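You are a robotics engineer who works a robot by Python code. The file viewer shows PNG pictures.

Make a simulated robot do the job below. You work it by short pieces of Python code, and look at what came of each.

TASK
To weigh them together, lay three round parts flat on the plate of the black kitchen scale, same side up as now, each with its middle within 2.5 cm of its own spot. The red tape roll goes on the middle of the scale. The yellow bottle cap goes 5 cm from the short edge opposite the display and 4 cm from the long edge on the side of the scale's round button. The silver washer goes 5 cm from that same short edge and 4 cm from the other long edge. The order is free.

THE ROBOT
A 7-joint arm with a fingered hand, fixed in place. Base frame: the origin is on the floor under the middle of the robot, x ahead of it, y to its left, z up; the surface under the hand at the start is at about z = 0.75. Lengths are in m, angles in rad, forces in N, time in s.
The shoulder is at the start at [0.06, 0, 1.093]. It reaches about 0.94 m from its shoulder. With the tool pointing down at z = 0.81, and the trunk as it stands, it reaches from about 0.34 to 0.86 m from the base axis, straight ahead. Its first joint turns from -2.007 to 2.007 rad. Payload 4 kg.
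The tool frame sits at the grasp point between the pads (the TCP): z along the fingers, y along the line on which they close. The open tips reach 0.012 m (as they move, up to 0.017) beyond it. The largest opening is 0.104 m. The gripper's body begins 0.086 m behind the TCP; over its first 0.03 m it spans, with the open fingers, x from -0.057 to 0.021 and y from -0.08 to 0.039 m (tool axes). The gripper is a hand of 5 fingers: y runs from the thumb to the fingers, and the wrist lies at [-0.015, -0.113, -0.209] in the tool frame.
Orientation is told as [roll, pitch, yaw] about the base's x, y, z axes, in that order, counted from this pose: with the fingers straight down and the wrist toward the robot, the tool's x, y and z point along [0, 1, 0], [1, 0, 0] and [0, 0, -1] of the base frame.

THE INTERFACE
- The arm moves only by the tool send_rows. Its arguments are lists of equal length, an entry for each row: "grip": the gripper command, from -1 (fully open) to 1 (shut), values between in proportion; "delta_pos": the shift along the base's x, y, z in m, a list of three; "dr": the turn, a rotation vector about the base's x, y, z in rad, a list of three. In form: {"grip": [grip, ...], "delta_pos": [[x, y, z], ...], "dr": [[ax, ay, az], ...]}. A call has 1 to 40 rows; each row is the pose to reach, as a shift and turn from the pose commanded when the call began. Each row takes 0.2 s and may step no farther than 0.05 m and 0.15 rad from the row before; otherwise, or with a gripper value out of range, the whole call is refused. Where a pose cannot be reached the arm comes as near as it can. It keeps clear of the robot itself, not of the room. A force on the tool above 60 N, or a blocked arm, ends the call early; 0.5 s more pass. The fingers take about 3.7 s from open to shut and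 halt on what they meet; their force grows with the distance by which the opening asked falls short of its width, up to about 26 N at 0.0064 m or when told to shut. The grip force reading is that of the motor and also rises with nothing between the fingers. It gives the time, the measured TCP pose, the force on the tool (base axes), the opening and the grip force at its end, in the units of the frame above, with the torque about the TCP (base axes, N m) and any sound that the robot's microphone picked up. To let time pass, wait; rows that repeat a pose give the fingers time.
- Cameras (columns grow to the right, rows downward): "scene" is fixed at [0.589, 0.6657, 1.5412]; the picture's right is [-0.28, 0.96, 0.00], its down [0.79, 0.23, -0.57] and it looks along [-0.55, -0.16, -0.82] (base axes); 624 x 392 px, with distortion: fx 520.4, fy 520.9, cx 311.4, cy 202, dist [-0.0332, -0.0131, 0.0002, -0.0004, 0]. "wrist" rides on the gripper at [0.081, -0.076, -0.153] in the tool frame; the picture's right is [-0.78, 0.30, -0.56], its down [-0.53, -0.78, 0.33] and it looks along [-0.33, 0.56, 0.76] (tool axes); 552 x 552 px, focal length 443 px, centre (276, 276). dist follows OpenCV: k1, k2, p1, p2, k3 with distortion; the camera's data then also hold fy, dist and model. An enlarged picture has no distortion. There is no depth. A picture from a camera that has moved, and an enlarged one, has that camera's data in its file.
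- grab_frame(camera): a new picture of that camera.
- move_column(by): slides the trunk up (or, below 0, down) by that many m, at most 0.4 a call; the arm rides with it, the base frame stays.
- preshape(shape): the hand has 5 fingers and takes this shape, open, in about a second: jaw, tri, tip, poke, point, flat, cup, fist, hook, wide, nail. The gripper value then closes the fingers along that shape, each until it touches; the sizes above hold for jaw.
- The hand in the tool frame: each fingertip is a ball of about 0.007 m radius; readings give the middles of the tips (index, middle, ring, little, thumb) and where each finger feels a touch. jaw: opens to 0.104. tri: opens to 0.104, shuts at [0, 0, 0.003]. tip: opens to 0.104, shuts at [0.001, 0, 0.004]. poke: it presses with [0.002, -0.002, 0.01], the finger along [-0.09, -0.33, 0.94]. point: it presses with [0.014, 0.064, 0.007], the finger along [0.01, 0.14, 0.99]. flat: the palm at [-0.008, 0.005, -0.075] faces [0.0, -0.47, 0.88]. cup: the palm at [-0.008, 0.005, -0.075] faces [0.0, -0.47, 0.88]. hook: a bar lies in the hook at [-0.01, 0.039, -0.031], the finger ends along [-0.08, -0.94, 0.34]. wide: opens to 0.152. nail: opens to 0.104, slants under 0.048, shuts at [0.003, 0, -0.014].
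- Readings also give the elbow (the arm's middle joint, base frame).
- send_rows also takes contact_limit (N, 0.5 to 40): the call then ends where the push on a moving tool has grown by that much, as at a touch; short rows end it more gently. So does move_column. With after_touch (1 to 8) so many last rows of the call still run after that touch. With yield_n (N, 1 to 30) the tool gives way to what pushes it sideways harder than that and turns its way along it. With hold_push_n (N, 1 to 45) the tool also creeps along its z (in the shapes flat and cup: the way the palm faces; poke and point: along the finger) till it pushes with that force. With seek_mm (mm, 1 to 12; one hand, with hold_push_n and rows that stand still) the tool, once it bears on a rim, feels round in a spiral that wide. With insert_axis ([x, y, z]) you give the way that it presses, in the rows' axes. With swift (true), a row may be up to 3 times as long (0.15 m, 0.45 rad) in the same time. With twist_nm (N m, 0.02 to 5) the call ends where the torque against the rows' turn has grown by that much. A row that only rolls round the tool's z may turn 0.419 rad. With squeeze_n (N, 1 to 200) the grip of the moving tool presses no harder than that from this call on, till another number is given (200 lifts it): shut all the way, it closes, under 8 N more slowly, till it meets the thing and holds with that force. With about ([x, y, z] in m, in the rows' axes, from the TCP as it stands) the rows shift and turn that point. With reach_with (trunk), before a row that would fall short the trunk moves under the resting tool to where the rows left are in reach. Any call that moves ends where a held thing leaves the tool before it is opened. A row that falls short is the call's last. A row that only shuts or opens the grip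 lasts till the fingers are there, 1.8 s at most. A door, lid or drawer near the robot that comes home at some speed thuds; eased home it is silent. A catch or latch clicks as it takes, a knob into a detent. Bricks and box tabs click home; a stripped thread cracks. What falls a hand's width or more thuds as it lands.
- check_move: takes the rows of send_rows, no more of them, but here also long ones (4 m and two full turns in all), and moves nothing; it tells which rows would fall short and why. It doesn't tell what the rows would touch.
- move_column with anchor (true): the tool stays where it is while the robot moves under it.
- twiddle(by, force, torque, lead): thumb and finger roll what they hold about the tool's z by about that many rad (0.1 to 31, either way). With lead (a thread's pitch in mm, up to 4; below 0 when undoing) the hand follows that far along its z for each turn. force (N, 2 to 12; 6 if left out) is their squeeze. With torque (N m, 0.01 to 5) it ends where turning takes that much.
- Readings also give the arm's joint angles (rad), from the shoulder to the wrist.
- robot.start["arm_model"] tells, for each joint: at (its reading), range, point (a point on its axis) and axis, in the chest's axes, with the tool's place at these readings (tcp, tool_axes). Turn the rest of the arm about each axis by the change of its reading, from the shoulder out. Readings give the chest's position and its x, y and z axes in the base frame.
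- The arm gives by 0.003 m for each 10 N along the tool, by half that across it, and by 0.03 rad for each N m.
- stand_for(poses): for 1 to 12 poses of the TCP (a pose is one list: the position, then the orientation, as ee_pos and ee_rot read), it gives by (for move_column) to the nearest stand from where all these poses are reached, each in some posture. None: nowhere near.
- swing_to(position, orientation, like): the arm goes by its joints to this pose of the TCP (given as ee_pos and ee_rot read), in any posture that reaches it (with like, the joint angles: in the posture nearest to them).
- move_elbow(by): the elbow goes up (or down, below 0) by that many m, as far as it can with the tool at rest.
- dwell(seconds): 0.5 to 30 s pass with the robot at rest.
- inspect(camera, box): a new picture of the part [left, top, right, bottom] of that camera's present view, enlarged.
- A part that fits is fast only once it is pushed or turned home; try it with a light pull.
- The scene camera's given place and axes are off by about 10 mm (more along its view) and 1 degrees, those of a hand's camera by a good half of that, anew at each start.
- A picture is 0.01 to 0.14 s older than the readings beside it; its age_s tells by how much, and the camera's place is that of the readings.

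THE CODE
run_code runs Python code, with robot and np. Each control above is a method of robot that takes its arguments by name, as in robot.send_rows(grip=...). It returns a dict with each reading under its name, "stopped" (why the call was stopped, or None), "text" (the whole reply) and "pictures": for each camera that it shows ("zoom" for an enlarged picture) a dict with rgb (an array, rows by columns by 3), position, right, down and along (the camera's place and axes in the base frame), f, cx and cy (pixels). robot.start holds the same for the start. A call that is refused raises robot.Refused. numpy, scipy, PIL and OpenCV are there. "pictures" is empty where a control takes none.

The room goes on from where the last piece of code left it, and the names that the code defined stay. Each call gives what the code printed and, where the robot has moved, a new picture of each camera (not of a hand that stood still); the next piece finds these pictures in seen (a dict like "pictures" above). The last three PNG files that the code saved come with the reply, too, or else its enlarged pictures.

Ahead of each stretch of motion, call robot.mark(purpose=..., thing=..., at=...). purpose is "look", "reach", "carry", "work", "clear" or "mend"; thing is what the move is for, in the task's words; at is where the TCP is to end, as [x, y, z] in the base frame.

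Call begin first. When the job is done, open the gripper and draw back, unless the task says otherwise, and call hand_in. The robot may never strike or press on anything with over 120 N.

Request:
begin()

```text
The code runs in /workdir/runs/start0.
clock: 0.0
ee_pos: [0.2909, 0.4605, 0.9555]
ee_rot: [-0.002, -0.002, 0.001]
force: [0.3, 0.0, -1.1]
wrist_torque: [0.01, -0.01, 0.03]
gripper_width: 0.1037
gripper_force: 0.0
shape: jaw
fingertips: [[0.006, 0.0581, 0.0022], [-0.0113, 0.0588, 0.0047], [-0.0282, 0.0594, -0.0003], [-0.0427, 0.0567, -0.0186], [-0.0005, -0.0594, 0.0013]]
joint angles: [-1.433, 0.572, -0.161, 1.691, -0.745, 0.846, 1.803]
elbow: [0.0835, 0.1859, 1.3909]
trunk travel left (down, up): [-0.673, 0.317]
chest position: [0.0003, 0.0015, 1.0912]
chest axes: [[1.0, 0.0, -0.0004], [0.0, 1.0, -0.0022], [0.0004, 0.0022, 1.0]]
at 0 s; pictures: scene, wrist
```

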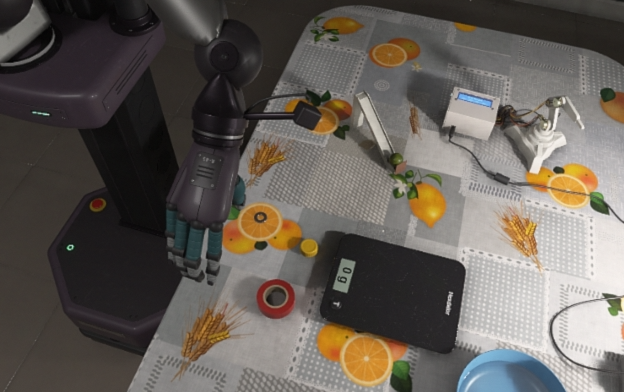

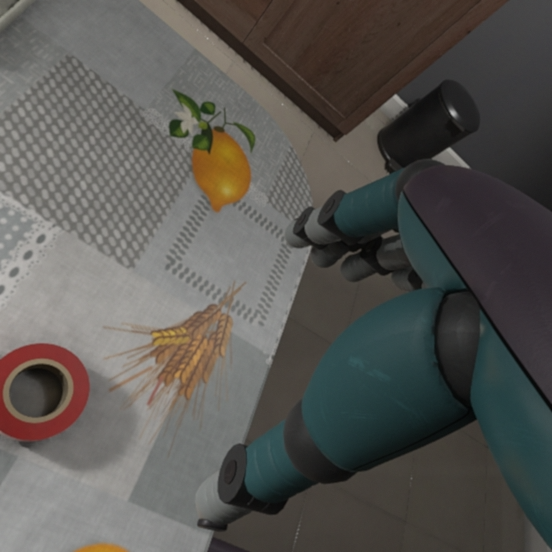

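```python
print(robot.start.keys())
for k,v in robot.start['pictures'].items():
    print(k,{a:b for a,b in v.items() if a!='rgb'})
print(robot.start['arm_model'])
from PIL import Image
Z={}
for n,b in dict(parts=[220,190,360,330],scale=[305,210,480,370],washer=[235,195,285,240]).items():
    r=robot.inspect(camera='scene',box=b)
    p=r['pictures']['zoom']; Z[n]=p
    print(n,p['rgb'].shape,{a:b for a,b in p.items() if a!='rgb'})
    Image.fromarray(p['rgb']).save(n+'.png')
```

```text
dict_keys(['stopped', 'text', 'clock', 'ee_pos', 'ee_rot', 'force', 'wrist_torque', 'gripper_width', 'gripper_force', 'shape', 'fingertips', 'joint angles', 'elbow', 'trunk travel left (down, up)', 'chest position', 'chest axes', 'pictures', 'arm_model'])
scene {'position': array([0.589 , 0.6657, 1.5412]), 'right': array([-0.2846,  0.9586,  0.    ]), 'down': array([ 0.7877,  0.2339, -0.5699]), 'along': array([-0.5463, -0.1622, -0.8217]), 'f': 520.4, 'cx': 311.4, 'cy': 202.0, 'fy': 520.9, 'dist': array([-0.0332, -0.0131,  0.0002, -0.0004,  0.    ]), 'model': 'radial', 'age_s': 0.121}
wrist {'position': array([0.2144, 0.5415, 1.1075]), 'right': array([ 0.2957, -0.7759,  0.5573]), 'down': array([-0.7767, -0.5349, -0.3325]), 'along': array([ 0.5561, -0.3346, -0.7608]), 'f': 443.2, 'cx': 276.0, 'cy': 276.0, 'age_s': 0.115}
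{'at': [-1.43326, 0.57247, -0.16109, 1.69122, -0.74508, 0.84596, 1.80223], 'range': [[-1.95477, 1.95477], [-0.31416, 2.70526], [-2.56563, 2.56563], [0.03491, 2.6529], [-2.86234, 2.86234], [-2.00713, 2.00713], [-3.00197, 3.00197]], 'point': [[0.0596, -0.0022, -0.0999], [0.0596, -0.0024, 0.0001], [0.0673, 0.0538, 0.0885], [0.0855, 0.1848, 0.2947], [0.1148, 0.2666, 0.2241], [0.1772, 0.4406, 0.0742], [0.2193, 0.4408, 0.0183]], 'axis': [[0.0004, 0.0022, -1.0], [-0.9905, 0.1372, -0.0001], [0.074, 0.5348, 0.8417], [-0.9592, 0.2692, -0.0867], [0.2621, 0.7308, -0.6302], [-0.7771, -0.2274, -0.5869], [0.6022, 0.0028, -0.7984]], 'slides': [False, False, False, False, False, False, False], 'tcp': [0.2907, 0.4563, -0.135], 'tool_axes': [[-0.0001, 1.0, 0.0034], [1.0, 0.0, 0.0004], [0.0004, 0.0034, -1.0]]}
parts (388, 624, 3) {'position': array([0.589 , 0.6657, 1.5412]), 'right': array([-0.2846,  0.9586,  0.    ]), 'down': array([ 0.7877,  0.2339, -0.5699]), 'along': array([-0.5463, -0.1622, -0.8217]), 'f': 1440.8, 'cx': 371.3, 'cy': 33.2, 'age_s': 0.121}
scale (388, 624, 3) {'position': array([0.589 , 0.6657, 1.5412]), 'right': array([-0.2846,  0.9586,  0.    ]), 'down': array([ 0.7877,  0.2339, -0.5699]), 'along': array([-0.5463, -0.1622, -0.8217]), 'f': 1254.0, 'cx': 114.8, 'cy': -19.3, 'age_s': 0.121}
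washer (388, 624, 3) {'position': array([0.589 , 0.6657, 1.5412]), 'right': array([-0.2846,  0.9586,  0.    ]), 'down': array([ 0.7877,  0.2339, -0.5699]), 'along': array([-0.5463, -0.1622, -0.8217]), 'f': 4490.3, 'cx': 755.5, 'cy': 60.5, 'age_s': 0.121}
at 0 s; pictures: parts.png, scale.png, washer.png
```

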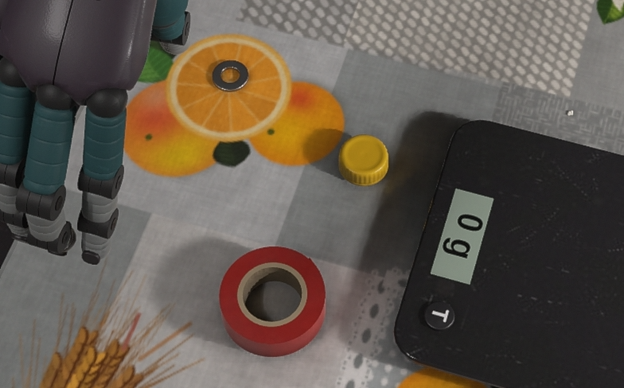

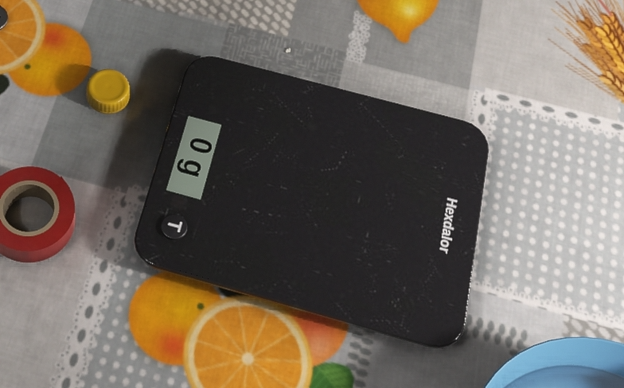

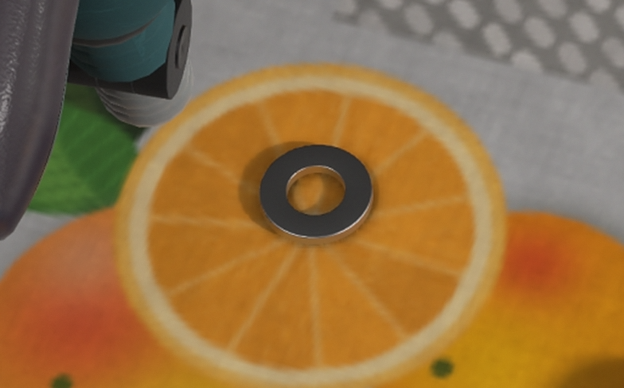

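```python
import cv2
def ray(p,u,v):
    if 'dist' in p:
        K=np.array([[p['f'],0,p['cx']],[0,p['fy'],p['cy']],[0,0,1]])
        x,y=cv2.undistortPoints(np.array([[[u,v]]],float),K,np.array(p['dist']))[0,0]
    else:
        x=(u-p['cx'])/p['f']; y=(v-p['cy'])/p['f']
    d=np.array(p['along'])+x*np.array(p['right'])+y*np.array(p['down'])
    return np.array(p['position']),d/np.linalg.norm(d)
def onz(p,u,v,z):
    o,d=ray(p,u,v); return o+d*(z-o[2])/d[2]
def proj(p,X):
    d=np.array(X)-p['position']; z=d@p['along']
    return np.array([p['cx']+p['f']*(d@p['right'])/z,p['cy']+p['f']*(d@p['down'])/z]).T
def tri(rs):
    A=np.zeros((3,3));b=np.zeros(3)
    for o,d in rs:
        M=np.eye(3)-np.outer(d,d);A+=M;b+=M@o
    X=np.linalg.solve(A,b)
    return X,[np.linalg.norm(np.cross(X-o,d)) for o,d in rs]
np.set_printoptions(precision=4,suppress=True)
S0=robot.start['pictures']['scene'];W0=robot.start['pictures']['wrist']
print('washer',onz(Z['washer'],316,191,.752),onz(Z['washer'],260,191,.752),onz(Z['washer'],373,191,.752))
print('cap',onz(Z['parts'],364,154,.765),onz(Z['parts'],340,154,.765),onz(Z['parts'],388,154,.765))
print('tape',onz(Z['parts'],272,295,.77),onz(Z['parts'],220,295,.77),onz(Z['parts'],325,295,.77))
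print(tri([ray(Z['parts'],272,295),ray(W0,38,390)]))
for u,v in [(192,51),(493,127),(464,355),(128,261)]: print(onz(Z['scale'],u,v,.77))
for n,c,b in [('wtape','wrist',[0,325,130,455]),('tape','scene',[245,270,305,325]),('cap','scene',[285,230,335,265])]:
    r=robot.inspect(camera=c,box=b)
    p=r['pictures']['zoom']; Z[n]=p
    Image.fromarray(p['rgb']).save(n+'.png')
```

```text
washer [0.1225 0.4311 0.752 ] [0.1258 0.4198 0.752 ] [0.1191 0.4425 0.752 ]
cap [0.1616 0.5341 0.765 ] [0.1658 0.5198 0.765 ] [0.1573 0.5483 0.765 ]
tape [0.2693 0.5109 0.77  ] [0.2779 0.482  0.77  ] [0.2606 0.5403 0.77  ]
(array([0.2724, 0.5194, 0.7809]), [np.float64(0.0064710704113353406), np.float64(0.006471070411335383)])
[0.1195 0.5843 0.77  ]
[0.1199 0.7996 0.77  ]
[0.2854 0.8014 0.77  ]
[0.2857 0.5846 0.77  ]
at 0 s; pictures: wtape.png, tape.png, cap.png
```

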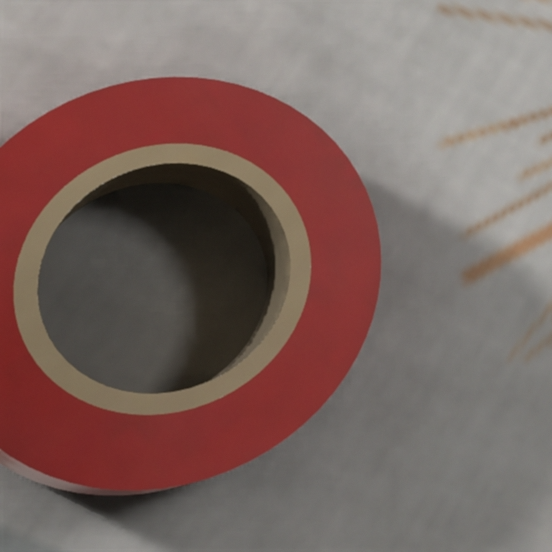

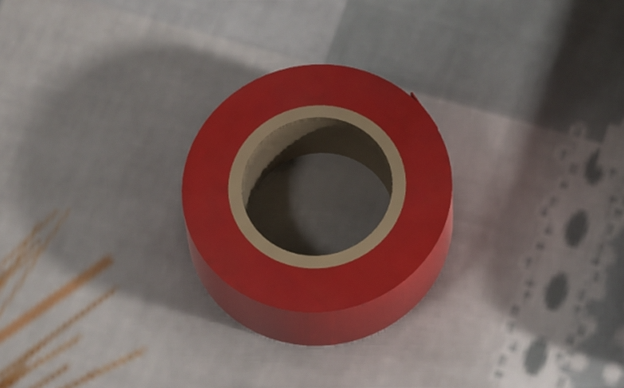

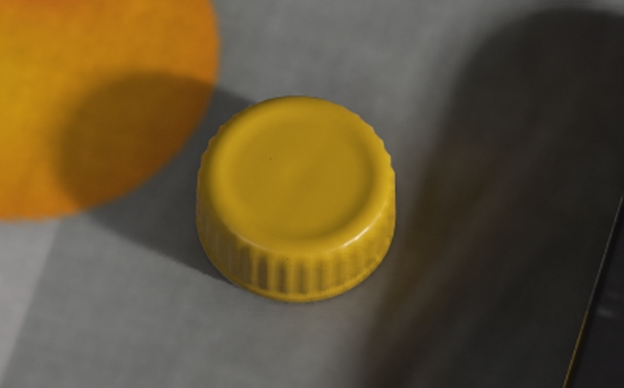

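```python
for n,c,b in [('far','scene',[330,60,624,245]),('hand','scene',[150,160,290,295]),('whand','wrist',[270,170,430,330])]:
    r=robot.inspect(camera=c,box=b)
    p=r['pictures']['zoom']; Z[n]=p
    Image.fromarray(p['rgb']).save(n+'.png')
SZ=[]
for l in range(130,520,120):
    for t in range(90,330,70):
        SZ.append(robot.inspect(camera='scene',box=[l,t,min(l+134,624),min(t+84,392)])['pictures']['zoom'])
print(len(SZ),SZ[0]['f'])
```

```text
16 2391.3
at 0 s; pictures: far.png, hand.png, whand.png
```

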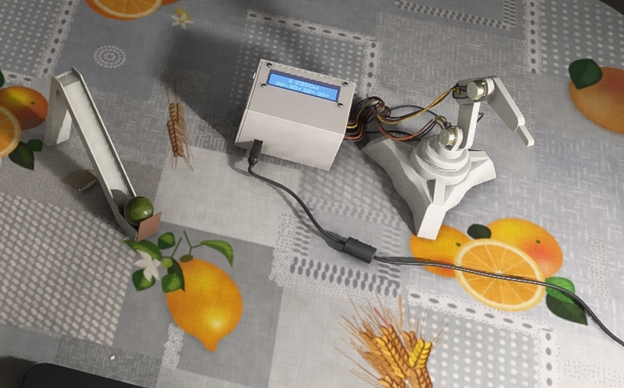

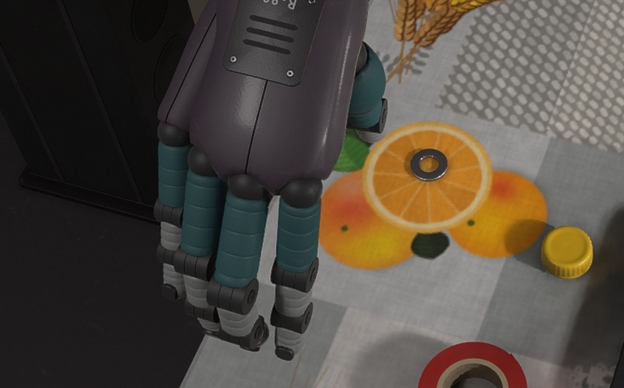

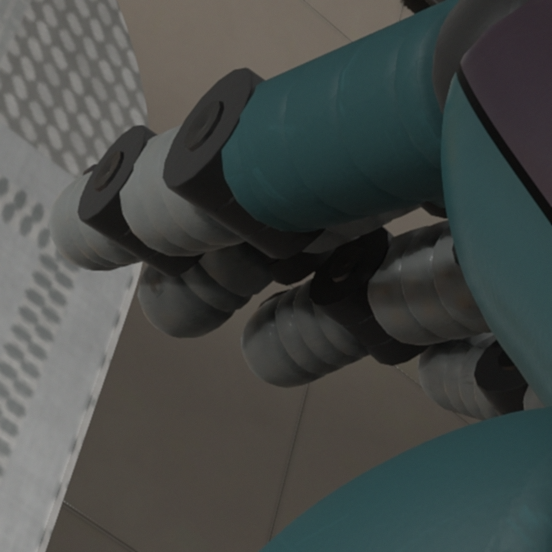

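```python
from scipy.spatial.transform import Rotation as Rot
from scipy.optimize import least_squares
R0=np.array([[0,1,0],[1,0,0],[0,0,-1.]]).T
def Rtool(rpy): return Rot.from_euler('xyz',rpy).as_matrix()@R0
def rect(p,z=.75,x0=-.1,x1=.5,y0=.3,y1=.9,s=.0005):
    xs=np.arange(x0,x1,s);ys=np.arange(y0,y1,s)
    X,Y=np.meshgrid(xs,ys,indexing='ij')
    P=np.stack([X.ravel(),Y.ravel(),np.full(X.size,z)],1)
    uv=proj(p,P).reshape(X.shape+(2,)).astype(np.float32)
    dep=((P-p['position'])@p['along']).reshape(X.shape)
    h,w=p['rgb'].shape[:2]
    m=(uv[...,0]>2)&(uv[...,0]<w-2)&(uv[...,1]>2)&(uv[...,1]<h-2)&(dep>0)
    im=cv2.remap(p['rgb'],uv[...,0]-.5,uv[...,1]-.5,cv2.INTER_LINEAR)
    im[~m]=0
    return im,m
mos=None
for p in SZ:
    im,m=rect(p)
    if mos is None: mos=im.copy()
    mos[m]=im[m]
Image.fromarray(mos).save('mos.png')
im,m=rect(W0);Image.fromarray(im).save('w0.png')
st=robot.start
Rt=Rtool(st['ee_rot'])
tips=np.array(st['ee_pos'])+np.array(st['fingertips'])@Rt.T
print(proj(W0,tips),proj(Z['whand'],tips),proj(Z['hand'],tips))
for yaw in [0,.5,.8,1.2,1.57]:
    r=robot.stand_for(poses=[[.1225,.431,.755,0,0,yaw],[.162,.534,.755,0,0,yaw],[.27,.51,.76,0,0,yaw],[.246,.751,.78,0,0,yaw],[.16,.751,.78,0,0,yaw],[.246,.751,.86,0,0,yaw]])
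    print(yaw,r['text'])
```

```text
[[300.6413 249.0262]
 [323.897  268.7143]
 [354.8031 282.2102]
 [400.8423 290.201 ]
 [226.4659 510.8618]] [[ 105.7103  272.6429]
 [ 185.9402  340.5651]
 [ 292.5637  387.1245]
 [ 451.3947  414.6922]
 [-150.1883 1175.9521]] [[291.8382 350.2799]
 [255.2453 343.9571]
 [216.758  329.9649]
 [179.8119 296.2656]
 [374.4946 131.0258]]
0 by: None
0.5 by: None
0.8 by: None
1.2 by: -0.1
1.57 by: None
at 0 s; pictures: scene, wrist, mos.png, w0.png
```

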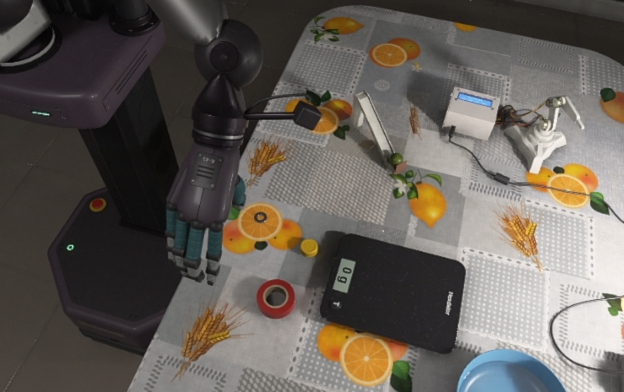

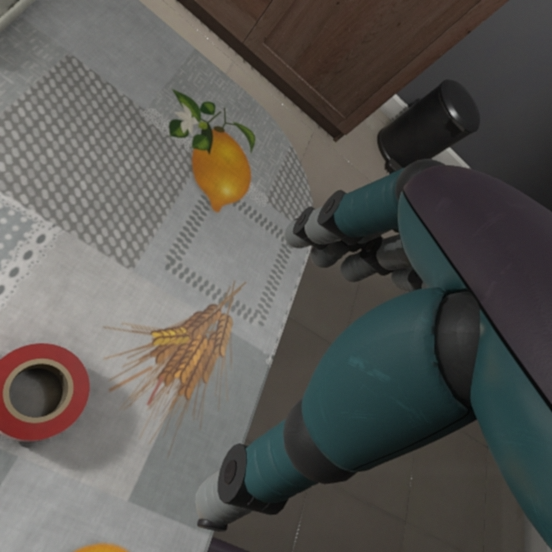

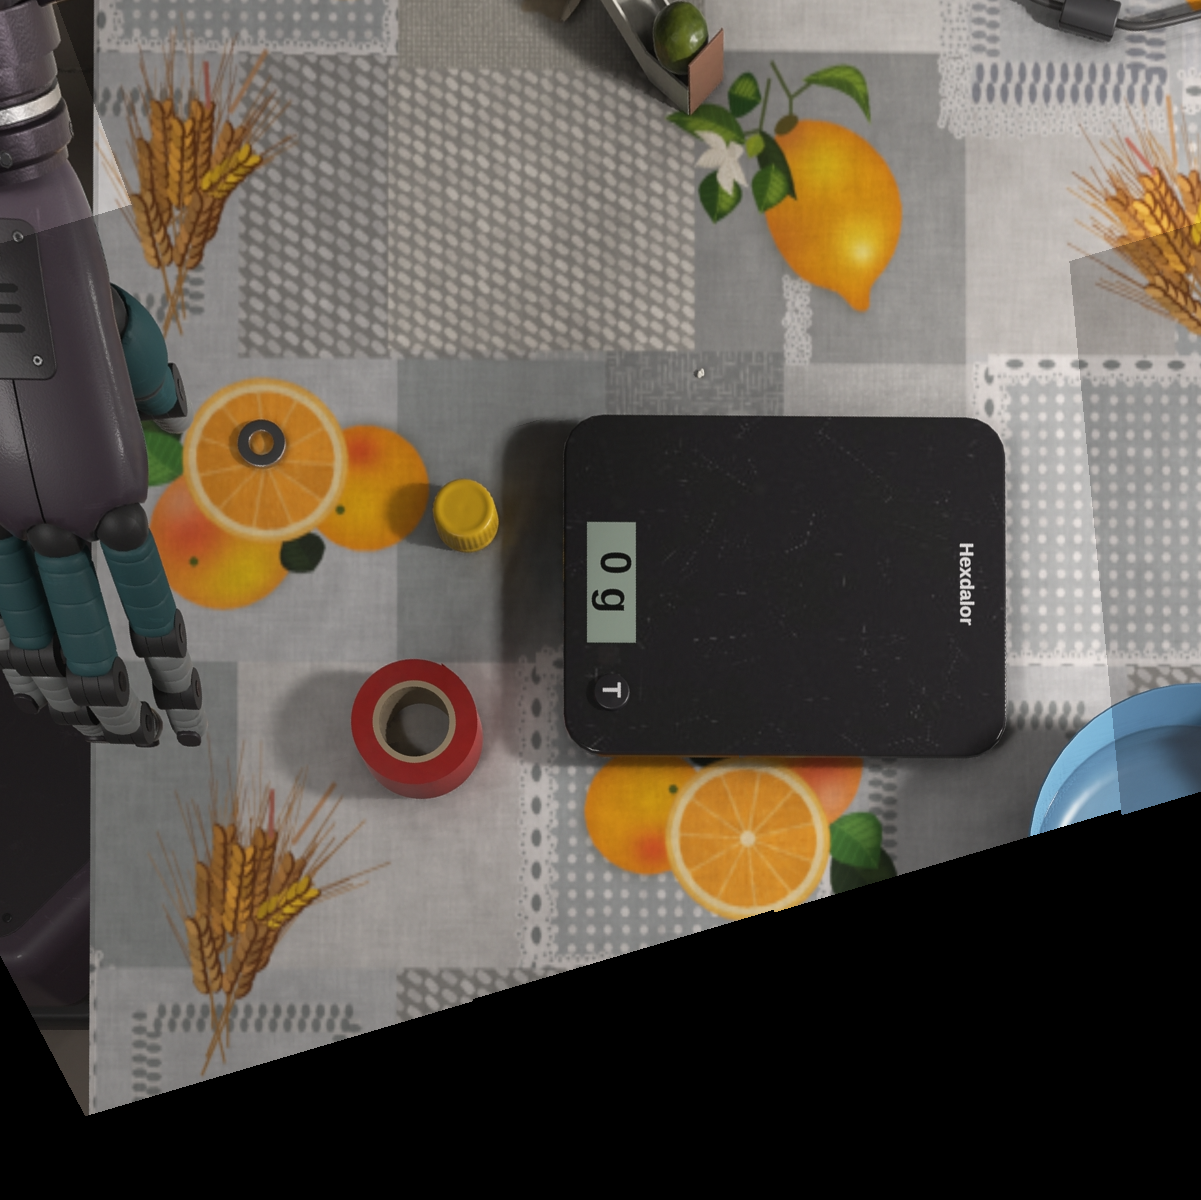

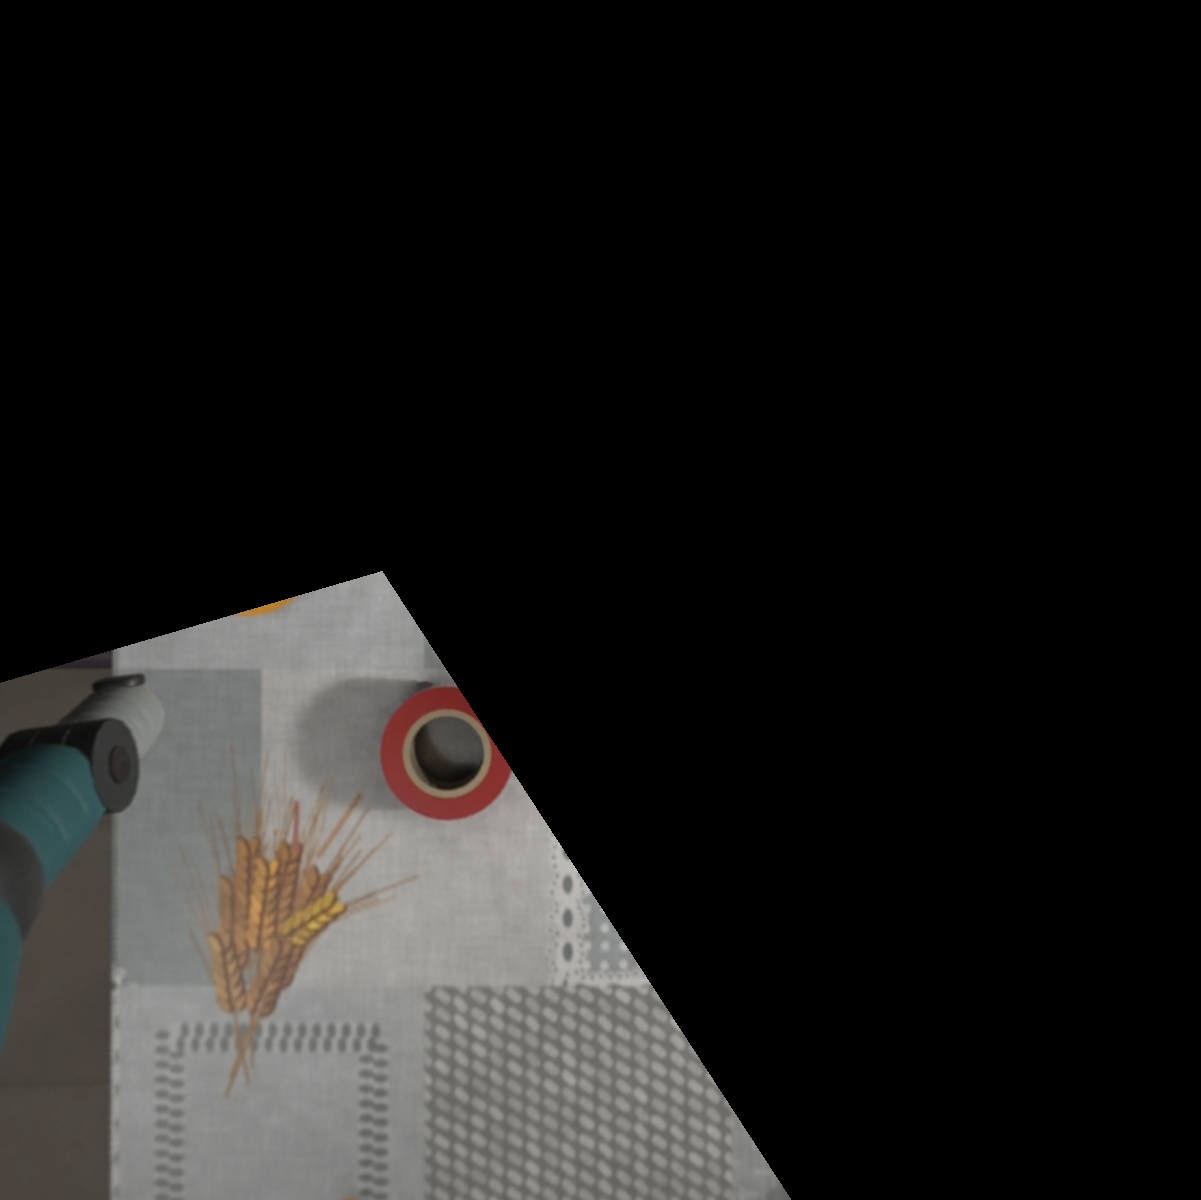

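```python
P=dict(washer=[.125,.44,.755],washer_up=[.125,.44,.84],cap=[.165,.543,.757],tape=[.273,.52,.76],capT=[.25,.76,.78],capTup=[.25,.76,.84],washT=[.163,.76,.775],tapeT=[.206,.70,.785])
for n,p in P.items():
    print(n,[(yaw,robot.stand_for(poses=[p+[0,0,yaw]])['text'][4:]) for yaw in [0,.3,.6,.8,1.0,1.2,1.4,1.57,1.8]])
```

```text
washer [(0, '0.0'), (0.3, '0.0'), (0.6, '0.0'), (0.8, '0.0'), (1.0, '0.0'), (1.2, '0.0'), (1.4, '0.0'), (1.57, '0.0'), (1.8, '0.0')]
washer_up [(0, '0.0'), (0.3, '0.0'), (0.6, '0.0'), (0.8, '0.0'), (1.0, '0.0'), (1.2, '0.0'), (1.4, '0.0'), (1.57, '0.0'), (1.8, '0.0')]
cap [(0, '0.0'), (0.3, '0.0'), (0.6, '0.0'), (0.8, '0.0'), (1.0, '0.0'), (1.2, '0.0'), (1.4, '0.0'), (1.57, '0.0'), (1.8, '0.0')]
tape [(0, '0.0'), (0.3, '0.0'), (0.6, '0.0'), (0.8, '0.0'), (1.0, '0.0'), (1.2, '0.0'), (1.4, '0.0'), (1.57, '0.0'), (1.8, '0.0')]
capT [(0, 'None'), (0.3, 'None'), (0.6, 'None'), (0.8, 'None'), (1.0, 'None'), (1.2, 'None'), (1.4, 'None'), (1.57, 'None'), (1.8, 'None')]
capTup [(0, 'None'), (0.3, 'None'), (0.6, 'None'), (0.8, 'None'), (1.0, 'None'), (1.2, 'None'), (1.4, 'None'), (1.57, 'None'), (1.8, 'None')]
washT [(0, 'None'), (0.3, 'None'), (0.6, 'None'), (0.8, 'None'), (1.0, '-0.1'), (1.2, '-0.1'), (1.4, '-0.1'), (1.57, '-0.1'), (1.8, 'None')]
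tapeT [(0, 'None'), (0.3, '-0.1'), (0.6, '-0.1'), (0.8, '-0.1'), (1.0, '-0.1'), (1.2, '-0.1'), (1.4, '-0.1'), (1.57, '-0.1'), (1.8, '-0.1')]
at 0 s; pictures: scene, wrist
```

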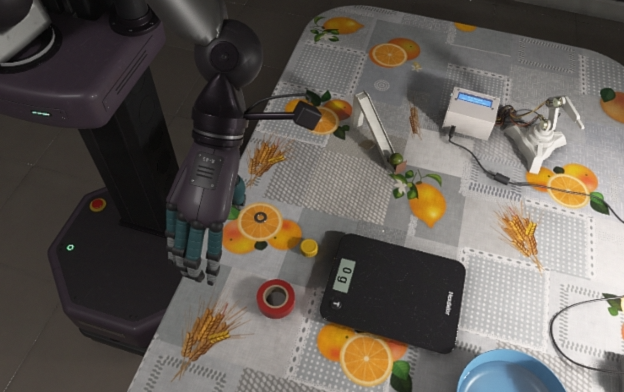

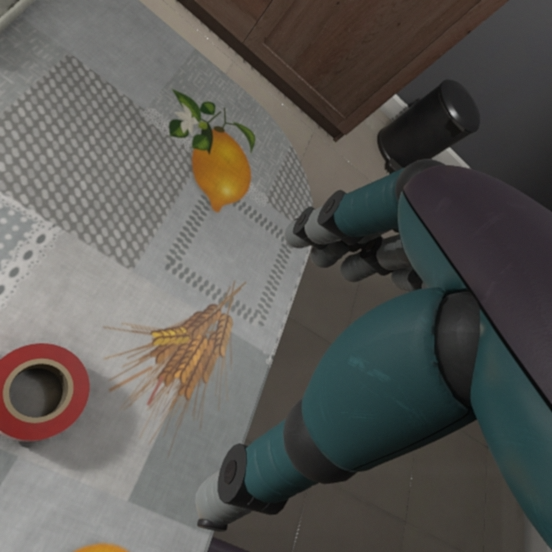

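```python
p0=np.array(st['ee_pos'])
for n in ['capT','capTup','washT','tapeT']:
  for yaw in [.8,1.0,1.2,1.4,1.57]:
    a=np.array(P['cap'])+[0,0,.05]-p0; b=np.array(P[n])-p0
    r=robot.check_move(grip=[-1,-1],delta_pos=[a.tolist(),b.tolist()],dr=[[0,0,yaw]]*2)
    print(n,yaw,r['text'])
```

```text
capT 0.8 every row is in reach
fingertips at the last pose, as now bent (base frame): [[0.286, 0.805, 0.777], [0.299, 0.794, 0.776], [0.311, 0.782, 0.78], [0.321, 0.77, 0.799], [0.209, 0.717, 0.778]]
capT 1.0 every row is in reach
fingertips at the last pose, as now bent (base frame): [[0.276, 0.811, 0.777], [0.291, 0.803, 0.776], [0.306, 0.794, 0.78], [0.317, 0.784, 0.799], [0.218, 0.709, 0.778]]
capT 1.2 every row is in reach
fingertips at the last pose, as now bent (base frame): [[0.266, 0.815, 0.777], [0.282, 0.81, 0.776], [0.298, 0.804, 0.78], [0.311, 0.797, 0.799], [0.229, 0.704, 0.778]]
capT 1.4 every row is in reach
fingertips at the last pose, as now bent (base frame): [[0.254, 0.817, 0.777], [0.271, 0.815, 0.776], [0.288, 0.812, 0.78], [0.302, 0.808, 0.799], [0.24, 0.701, 0.778]]
capT 1.57 every row is in reach
fingertips at the last pose, as now bent (base frame): [[0.244, 0.817, 0.777], [0.261, 0.818, 0.776], [0.278, 0.818, 0.78], [0.293, 0.816, 0.799], [0.25, 0.7, 0.778]]
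capTup 0.8 every row is in reach
fingertips at the last pose, as now bent (base frame): [[0.286, 0.805, 0.837], [0.299, 0.794, 0.836], [0.311, 0.782, 0.84], [0.321, 0.77, 0.859], [0.209, 0.717, 0.838]]
capTup 1.0 every row is in reach
fingertips at the last pose, as now bent (base frame): [[0.276, 0.811, 0.837], [0.291, 0.803, 0.836], [0.306, 0.794, 0.84], [0.317, 0.784, 0.859], [0.218, 0.709, 0.838]]
capTup 1.2 every row is in reach
fingertips at the last pose, as now bent (base frame): [[0.266, 0.815, 0.837], [0.282, 0.81, 0.836], [0.298, 0.804, 0.84], [0.311, 0.797, 0.859], [0.229, 0.704, 0.838]]
capTup 1.4 every row is in reach
fingertips at the last pose, as now bent (base frame): [[0.254, 0.817, 0.837], [0.271, 0.815, 0.836], [0.288, 0.812, 0.84], [0.302, 0.808, 0.859], [0.24, 0.701, 0.838]]
capTup 1.57 every row is in reach
fingertips at the last pose, as now bent (base frame): [[0.244, 0.817, 0.837], [0.261, 0.818, 0.836], [0.278, 0.818, 0.84], [0.293, 0.816, 0.859], [0.25, 0.7, 0.838]]
washT 0.8 every row is in reach
fingertips at the last pose, as now bent (base frame): [[0.199, 0.805, 0.772], [0.212, 0.794, 0.771], [0.224, 0.782, 0.775], [0.234, 0.77, 0.794], [0.122, 0.717, 0.773]]
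washT 1.0 every row is in reach
fingertips at the last pose, as now bent (base frame): [[0.189, 0.811, 0.772], [0.204, 0.803, 0.771], [0.219, 0.794, 0.775], [0.23, 0.784, 0.794], [0.131, 0.709, 0.773]]
washT 1.2 every row is in reach
fingertips at the last pose, as now bent (base frame): [[0.179, 0.815, 0.772], [0.195, 0.81, 0.771], [0.211, 0.804, 0.775], [0.224, 0.797, 0.794], [0.142, 0.704, 0.773]]
washT 1.4 every row is in reach
fingertips at the last pose, as now bent (base frame): [[0.167, 0.817, 0.772], [0.184, 0.815, 0.771], [0.201, 0.812, 0.775], [0.215, 0.808, 0.794], [0.153, 0.701, 0.773]]
washT 1.57 every row is in reach
fingertips at the last pose, as now bent (base frame): [[0.157, 0.817, 0.772], [0.174, 0.818, 0.771], [0.191, 0.818, 0.775], [0.206, 0.816, 0.794], [0.163, 0.7, 0.773]]
tapeT 0.8 every row is in reach
fingertips at the last pose, as now bent (base frame): [[0.242, 0.745, 0.782], [0.255, 0.734, 0.781], [0.267, 0.722, 0.785], [0.277, 0.71, 0.804], [0.165, 0.657, 0.783]]
tapeT 1.0 every row is in reach
fingertips at the last pose, as now bent (base frame): [[0.232, 0.751, 0.782], [0.247, 0.743, 0.781], [0.262, 0.734, 0.785], [0.273, 0.724, 0.804], [0.174, 0.649, 0.783]]
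tapeT 1.2 every row is in reach
fingertips at the last pose, as now bent (base frame): [[0.222, 0.755, 0.782], [0.238, 0.75, 0.781], [0.254, 0.744, 0.785], [0.267, 0.737, 0.804], [0.185, 0.644, 0.783]]
tapeT 1.4 every row is in reach
fingertips at the last pose, as now bent (base frame): [[0.21, 0.757, 0.782], [0.227, 0.755, 0.781], [0.244, 0.752, 0.785], [0.258, 0.748, 0.804], [0.196, 0.641, 0.783]]
tapeT 1.57 every row is in reach
fingertips at the last pose, as now bent (base frame): [[0.2, 0.757, 0.782], [0.217, 0.758, 0.781], [0.234, 0.758, 0.785], [0.249, 0.756, 0.804], [0.206, 0.64, 0.783]]
at 0 s; pictures: scene, wrist
```

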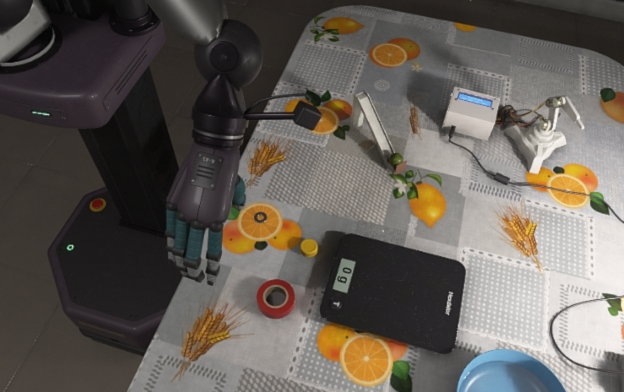

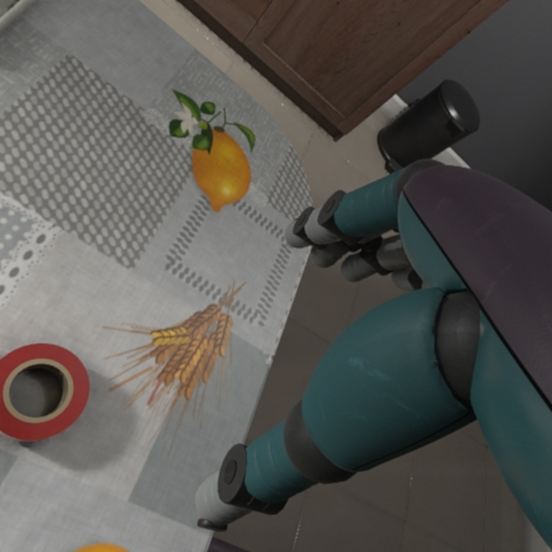

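```python
last=robot.start
LOG=[]
def g_of(w): return float(np.clip(1-2*w/.104,-1,1))
def rows_to(pts,dyaw=0,g0=-1,g1=None,n=None,v=.16,gspan=(0,1),start=None):
    """smooth Bezier from the present pose through control points pts"""
    p0=np.array(last['ee_pos']) if start is None else np.array(start)
    C=np.array([p0]+[np.array(p,float) for p in pts])
    from scipy.special import comb
    t=np.linspace(0,1,400);k=len(C)-1
    B=sum(comb(k,i)*(t**i*(1-t)**(k-i))[:,None]*C[i] for i in range(k+1))
    s=np.r_[0,np.cumsum(np.linalg.norm(np.diff(B,axis=0),axis=1))];L=s[-1]
    if n is None: n=int(max(3,np.ceil(1.5*L/(v*.2)),np.ceil(1.5*abs(dyaw)/.14)))
    u=np.arange(1,n+1)/n;e=3*u**2-2*u**3
    Pp=np.stack([np.interp(e*L,s,B[:,i]) for i in range(3)],1)-p0
    if g1 is None:g1=g0
    gg=g0+(g1-g0)*np.clip((u-gspan[0])/(gspan[1]-gspan[0]),0,1)
    return dict(grip=gg.tolist(),delta_pos=Pp.tolist(),dr=[[0,0,float(dyaw*x)] for x in e])
def send(rows,**k):
    global last
    last=robot.send_rows(**rows,**k);LOG.append(last);print(last['text']);return last
tgt=[.127,.440,.815]
rows=rows_to([[.14,.44,.90],tgt],1.2,-1,g_of(.035),n=14)
print(robot.check_move(**rows)['text'])
robot.mark(purpose='reach',thing='silver washer',at=[.127,.44,.75])
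last=robot.preshape(shape='nail');print(last['text'])
send(rows)
```

```text
every row is in reach
fingertips at the last pose, as now bent (base frame): [[0.143, 0.495, 0.812], [0.159, 0.49, 0.811], [0.175, 0.484, 0.815], [0.188, 0.477, 0.834], [0.106, 0.384, 0.813]]
clock: 0.9
ee_pos: [0.2905, 0.4602, 0.9559]
ee_rot: [-0.002, -0.002, 0.001]
force: [-0.2, 0.5, 1.1]
wrist_torque: [0.03, 0.0, 0.01]
gripper_width: 0.1034
gripper_force: 0.1
shape: nail
fingertips: [[-0.0002, 0.0586, 0.0029], [-0.0089, -0.0034, -0.0423], [-0.0253, -0.0078, -0.0498], [-0.0354, -0.0088, -0.0563], [-0.0005, -0.0594, 0.0013]]
joint angles: [-1.433, 0.572, -0.161, 1.691, -0.744, 0.848, 1.801]
elbow: [0.0835, 0.1859, 1.3909]
trunk travel left (down, up): [-0.673, 0.317]
chest position: [0.0003, 0.0015, 1.0912]
chest axes: [[1.0, 0.0, -0.0004], [0.0, 1.0, -0.0022], [0.0004, 0.0022, 1.0]]
clock: 5.0
ee_pos: [0.1271, 0.4399, 0.8135]
ee_rot: [0.001, -0.003, 1.196]
force: [1.0, -0.3, 0.1]
wrist_torque: [0.01, 0.02, 0.01]
gripper_width: 0.0346
gripper_force: 0.1
shape: nail
fingertips: [[0.0023, 0.0234, -0.0138], [-0.0079, -0.0039, -0.0471], [-0.0251, -0.0074, -0.0547], [-0.0358, -0.0078, -0.0621], [0.001, -0.0249, -0.0154]]
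joint angles: [-1.23, 0.721, 0.243, 2.145, -2.512, 0.445, 2.635]
elbow: [0.1395, 0.2166, 1.353]
joints allow a turn about the tool's z of: [3.316, -3.665]
trunk travel left (down, up): [-0.673, 0.317]
chest position: [0.0003, 0.0024, 1.0917]
chest axes: [[1.0, 0.0, -0.0003], [0.0, 1.0, -0.0021], [0.0003, 0.0021, 1.0]]
at 5 s; pictures: scene, wrist
```

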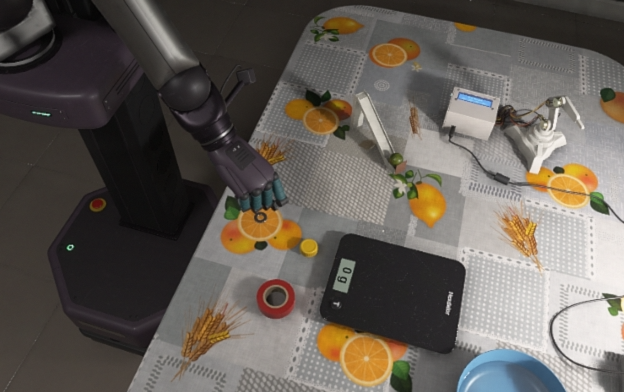

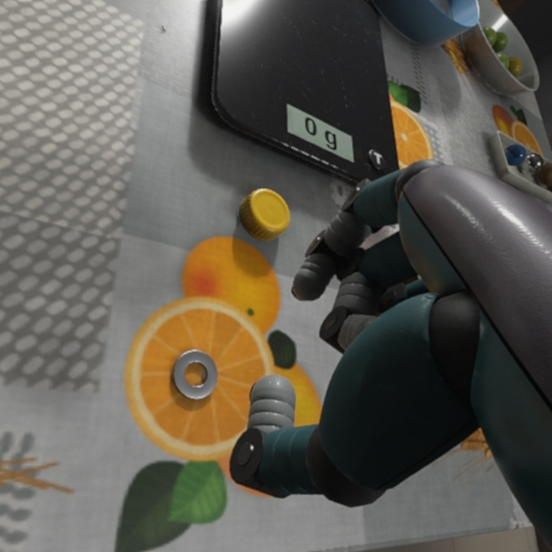

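```python
W1=seen['wrist'];st1=last
for n,c,b in [('w1washer','wrist',[145,325,245,425]),('w1tips','wrist',[200,250,390,440])]:
    p=robot.inspect(camera=c,box=b)['pictures']['zoom']; Z[n]=p
    Image.fromarray(p['rgb']).save(n+'.png')
Z['w1cap']=robot.inspect(camera='wrist',box=[215,165,315,265])['pictures']['zoom']
Z['w1disp']=robot.inspect(camera='wrist',box=[270,75,390,195])['pictures']['zoom']
Z['w1scale']=robot.inspect(camera='wrist',box=[195,0,405,210])['pictures']['zoom']
im,m=rect(W1);Image.fromarray(im).save('w1.png')
def tipsW(s): return np.array(s['ee_pos'])+np.array(s['fingertips'])@Rtool(s['ee_rot']).T
print(proj(Z['w1tips'],tipsW(st1)))
print({a:b for a,b in Z['w1tips'].items() if a!='rgb'})
```

```text
[[306.4271 143.1644]
 [484.6634 292.9068]
 [631.5571 377.2269]
 [746.2706 413.3937]
 [221.414  457.8016]]
{'position': array([0.0245, 0.3969, 0.9663]), 'right': array([ 0.8304, -0.0102,  0.557 ]), 'down': array([ 0.2141, -0.9172, -0.3359]), 'along': array([ 0.5143,  0.3981, -0.7595]), 'f': 1287.6, 'cx': 220.8, 'cy': 75.5, 'age_s': 0.114}
at 5 s; pictures: w1washer.png, w1tips.png, w1.png
```

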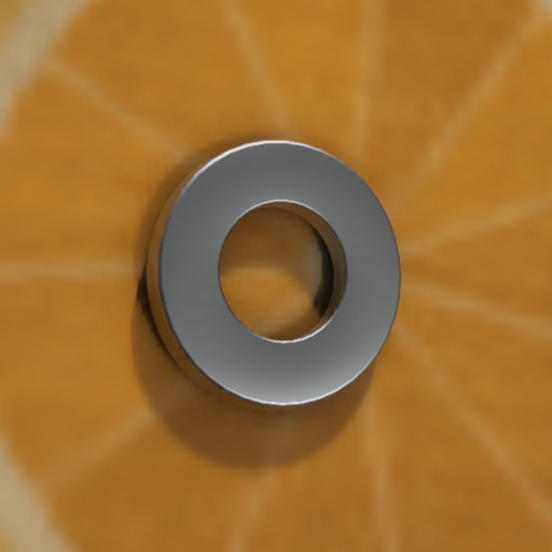

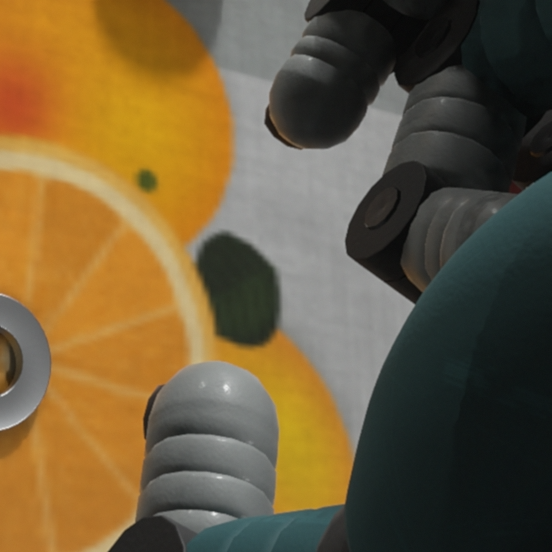

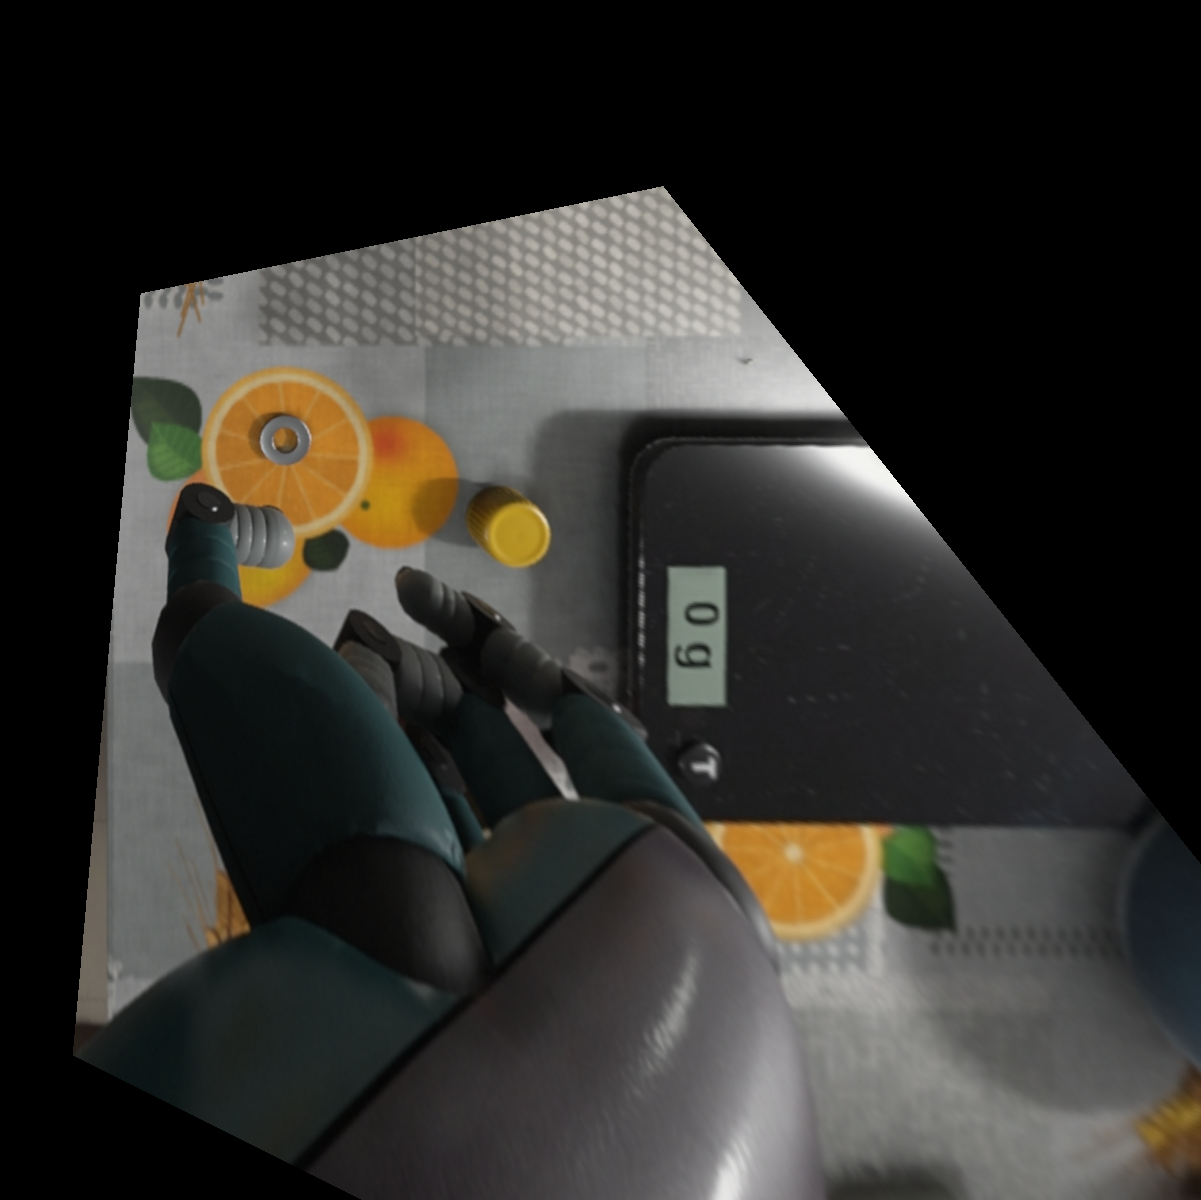

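```python
def rp(c,r,z=.75): return np.array([-.1+r*.0005,.3+c*.0005,z])
def gray(im):
    g=cv2.cvtColor(im,cv2.COLOR_RGB2GRAY).astype(np.float32)
    return cv2.GaussianBlur(g,(0,0),1.5)-cv2.GaussianBlur(g,(0,0),9)
Sref={k:v for k,v in SZ[0].items() if k!='rgb'}
mm=mos.sum(2)>0
mm[405:765,495:1012]=0; mm[650:805,340:490]=0; mm[470:558,425:505]=0; mm[410:475,228:295]=0; mm[:750,:100]=0; mm[270:750,:150]=0;mm[620:750,:210]=0;mm[280:440,:190]=0;mm[:,:92]=0;mm[680:,1025:]=0;mm[:120,560:730]=0
gm=gray(mos)
def match(Wp,H,h=22,sr=7,th=.75):
    im,m=rect(Wp)
    iw=cv2.warpPerspective(im,H,mos.shape[1::-1],flags=cv2.WARP_INVERSE_MAP|cv2.INTER_LINEAR)
    mw=cv2.warpPerspective(m.astype(np.uint8),H,mos.shape[1::-1],flags=cv2.WARP_INVERSE_MAP|cv2.INTER_NEAREST)
    gw=gray(iw);out=[]
    for r in range(40,1160,20):
        for c in range(40,1160,20):
            if not mm[r-h:r+h+1,c-h:c+h+1].all() or not mw[r-h-sr-8:r+h+sr+9,c-h-sr-8:c+h+sr+9].all(): continue
            T=gm[r-h:r+h+1,c-h:c+h+1]
            gy,gx=np.gradient(T);ev=np.linalg.eigvalsh([[np.mean(gx*gx),np.mean(gx*gy)],[np.mean(gx*gy),np.mean(gy*gy)]])
            if ev[0]<.5: continue
            cc=cv2.matchTemplate(gw[r-h-sr:r+h+sr+1,c-h-sr:c+h+sr+1],T,cv2.TM_CCOEFF_NORMED)
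            i,j=np.unravel_index(cc.argmax(),cc.shape)
            if cc[i,j]<th or i in(0,2*sr) or j in (0,2*sr): continue
            di=.5*(cc[i-1,j]-cc[i+1,j])/(cc[i-1,j]-2*cc[i,j]+cc[i+1,j]);dj=.5*(cc[i,j-1]-cc[i,j+1])/(cc[i,j-1]-2*cc[i,j]+cc[i,j+1])
            q=H@[c+j+dj-sr,r+i+di-sr,1];q=q[:2]/q[2]
            out.append(np.r_[proj(Sref,rp(c,r)),proj(Wp,rp(*q)),c,r,q])
    return np.array(out)
def getm(Wp,a,b):
    A,_=cv2.estimateAffine2D(np.float32(a),np.float32(b),ransacReprojThreshold=20);H=np.vstack([A,[0,0,1]])
    for it in range(3):
        M=match(Wp,H);H,inl=cv2.findHomography(M[:,4:6],M[:,6:8],cv2.RANSAC,1.5)
    print(len(M),inl.sum());return M[inl.ravel()>0]
M1=getm(W1,[(340,510),(699,374),(747,838),(240,357),(303,552)],[(365,505),(745,360),(793,853),(260,345),(326,550)])
M0=getm(W0,[(237,661),(397,968),(272,790),(536,935),(203,1075)],[(261,670),(426,987),(296,801),(567,951),(227,1095)])
def corr(p,d):
    R=np.stack([p['right'],p['down'],p['along']],1);q=dict(p)
    q['position']=p['position']+R@d[:3];R2=R@Rot.from_rotvec(d[3:]).as_matrix()
    q['right'],q['down'],q['along']=R2.T;return q
def onzv(p,uv,z):
    uv=np.array(uv,float)
    d=p['along']+((uv[:,0]-p['cx'])/p['f'])[:,None]*p['right']+((uv[:,1]-p['cy'])/p['f'])[:,None]*p['down']
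    return p['position']+d*((z-p['position'][2])/d[:,2])[:,None]
views=[(W0,M0),(W1,M1)]
tipobs=[(Z['w1tips'],tipsW(st1)[0],(316,101)),(Z['w1tips'],tipsW(st1)[4],(216,423)),(Z['whand'],tips[0],(95,226)),(Z['whand'],tips[1],(183,294)),(Z['whand'],tips[2],(286,343))]
zprior=(.75,.01)
def res(x):
    ds,dw,z=x[:6],x[6:12],x[12];r=[ds/[.01,.01,.015,.017,.017,.017],dw/[.006,.006,.008,.01,.01,.01],[(z-zprior[0])/zprior[1]]]
    for k,(Wp,M) in enumerate(views):
        e=x[13+6*k:19+6*k];r.append(e/[.0007,.0007,.0007,.002,.002,.002])
        a=onzv(corr(Sref,ds),M[:,:2],z);b=onzv(corr(Wp,dw+e),M[:,2:4],z)
        r.append(((a-b)[:,:2]/.0006).ravel())
    for p,X,uv in tipobs: r.append((proj(corr(p,dw),X)-uv)/4)
    return np.concatenate(r)
def solve():
    global ds,dw,zt,sol
    sol=least_squares(res,np.r_[np.zeros(12),.75,np.zeros(6*len(views))],x_scale=.01)
    x=sol.x;ds,dw,zt=x[:6],x[6:12],x[12]
    sd=np.sqrt(np.diag(np.linalg.inv(sol.jac.T@sol.jac)))
    print('ds',ds,'dw',dw,'z',zt,'sd',sd[:13],'cost',sol.cost,len(sol.fun));print(x[13:].reshape(-1,6));print(sol.fun[-2*len(tipobs):]*4)
solve()
cs=lambda p:corr(p,ds);cw=lambda p:corr(p,dw)
print('washer',tri([ray(cs(Z['washer']),316.5,191),ray(cw(Z['w1washer']),282,272)]))
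print('tape',tri([ray(cs(Z['tape']),317.5,186.5),ray(cw(Z['wtape']),161,278)]))
print(onzv(cw(Z['w1washer']),[(161,272),(401,272),(278,141),(283,405)],zt+.0025))
```

```text
137 131
120 120
ds [-0.0102  0.0083 -0.0141  0.01    0.0183 -0.0068] dw [ 0.0002  0.0042  0.0056 -0.0101  0.0034 -0.0035] z 0.7505139687919181 sd [0.0026 0.0023 0.0042 0.002  0.0031 0.0039 0.0005 0.0007 0.0013 0.0031
 0.0023 0.0036 0.0016] cost 15.903777486642586 537
[[ 0.0002  0.0001  0.0002 -0.0007  0.0004 -0.0001]
 [-0.0001 -0.0004 -0.      0.0009 -0.0012 -0.0007]]
[-12.8622   1.5477  -1.8554  -0.5818   6.879   -1.7294   0.8431   1.5399
   6.8373   0.9764]
washer (array([0.121 , 0.4369, 0.753 ]), [np.float64(0.00037312709927850903), np.float64(0.0003731270992784858)])
tape (array([0.2691, 0.5175, 0.7687]), [np.float64(0.0006500868518687606), np.float64(0.0006500868518687183)])
[[0.1096 0.4355 0.753 ]
 [0.1332 0.4377 0.753 ]
 [0.12   0.4485 0.753 ]
 [0.122  0.4249 0.753 ]]
at 5 s; pictures: none, as the robot has not moved
```

```python
gw_=g_of(.035)
robot.mark(purpose='reach',thing='silver washer',at=[.1233,.4367,.744])
send(rows_to([[.1233,.4367,.78],[.1233,.4367,.753]],0,gw_,n=5))
```

```text
clock: 6.5
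ee_pos: [0.1249, 0.4357, 0.7534]
ee_rot: [-0.001, 0.001, 1.198]
force: [0.1, 0.6, -0.3]
wrist_torque: [-0.01, -0.04, 0.0]
gripper_width: 0.0347
gripper_force: 0.0
shape: nail
fingertips: [[0.0023, 0.0234, -0.0138], [-0.0079, -0.0039, -0.0471], [-0.0251, -0.0074, -0.0547], [-0.0358, -0.0078, -0.0621], [0.001, -0.0249, -0.0154]]
joint angles: [-1.066, 0.97, 0.419, 2.096, -2.562, 0.654, 2.538]
elbow: [0.2002, 0.2522, 1.292]
joints allow a turn about the tool's z of: [3.316, -3.665]
trunk travel left (down, up): [-0.673, 0.317]
chest position: [0.0004, 0.0024, 1.0923]
chest axes: [[1.0, 0.0, -0.0005], [0.0, 1.0, -0.0022], [0.0005, 0.0022, 1.0]]
at 7 s; pictures: scene, wrist
```

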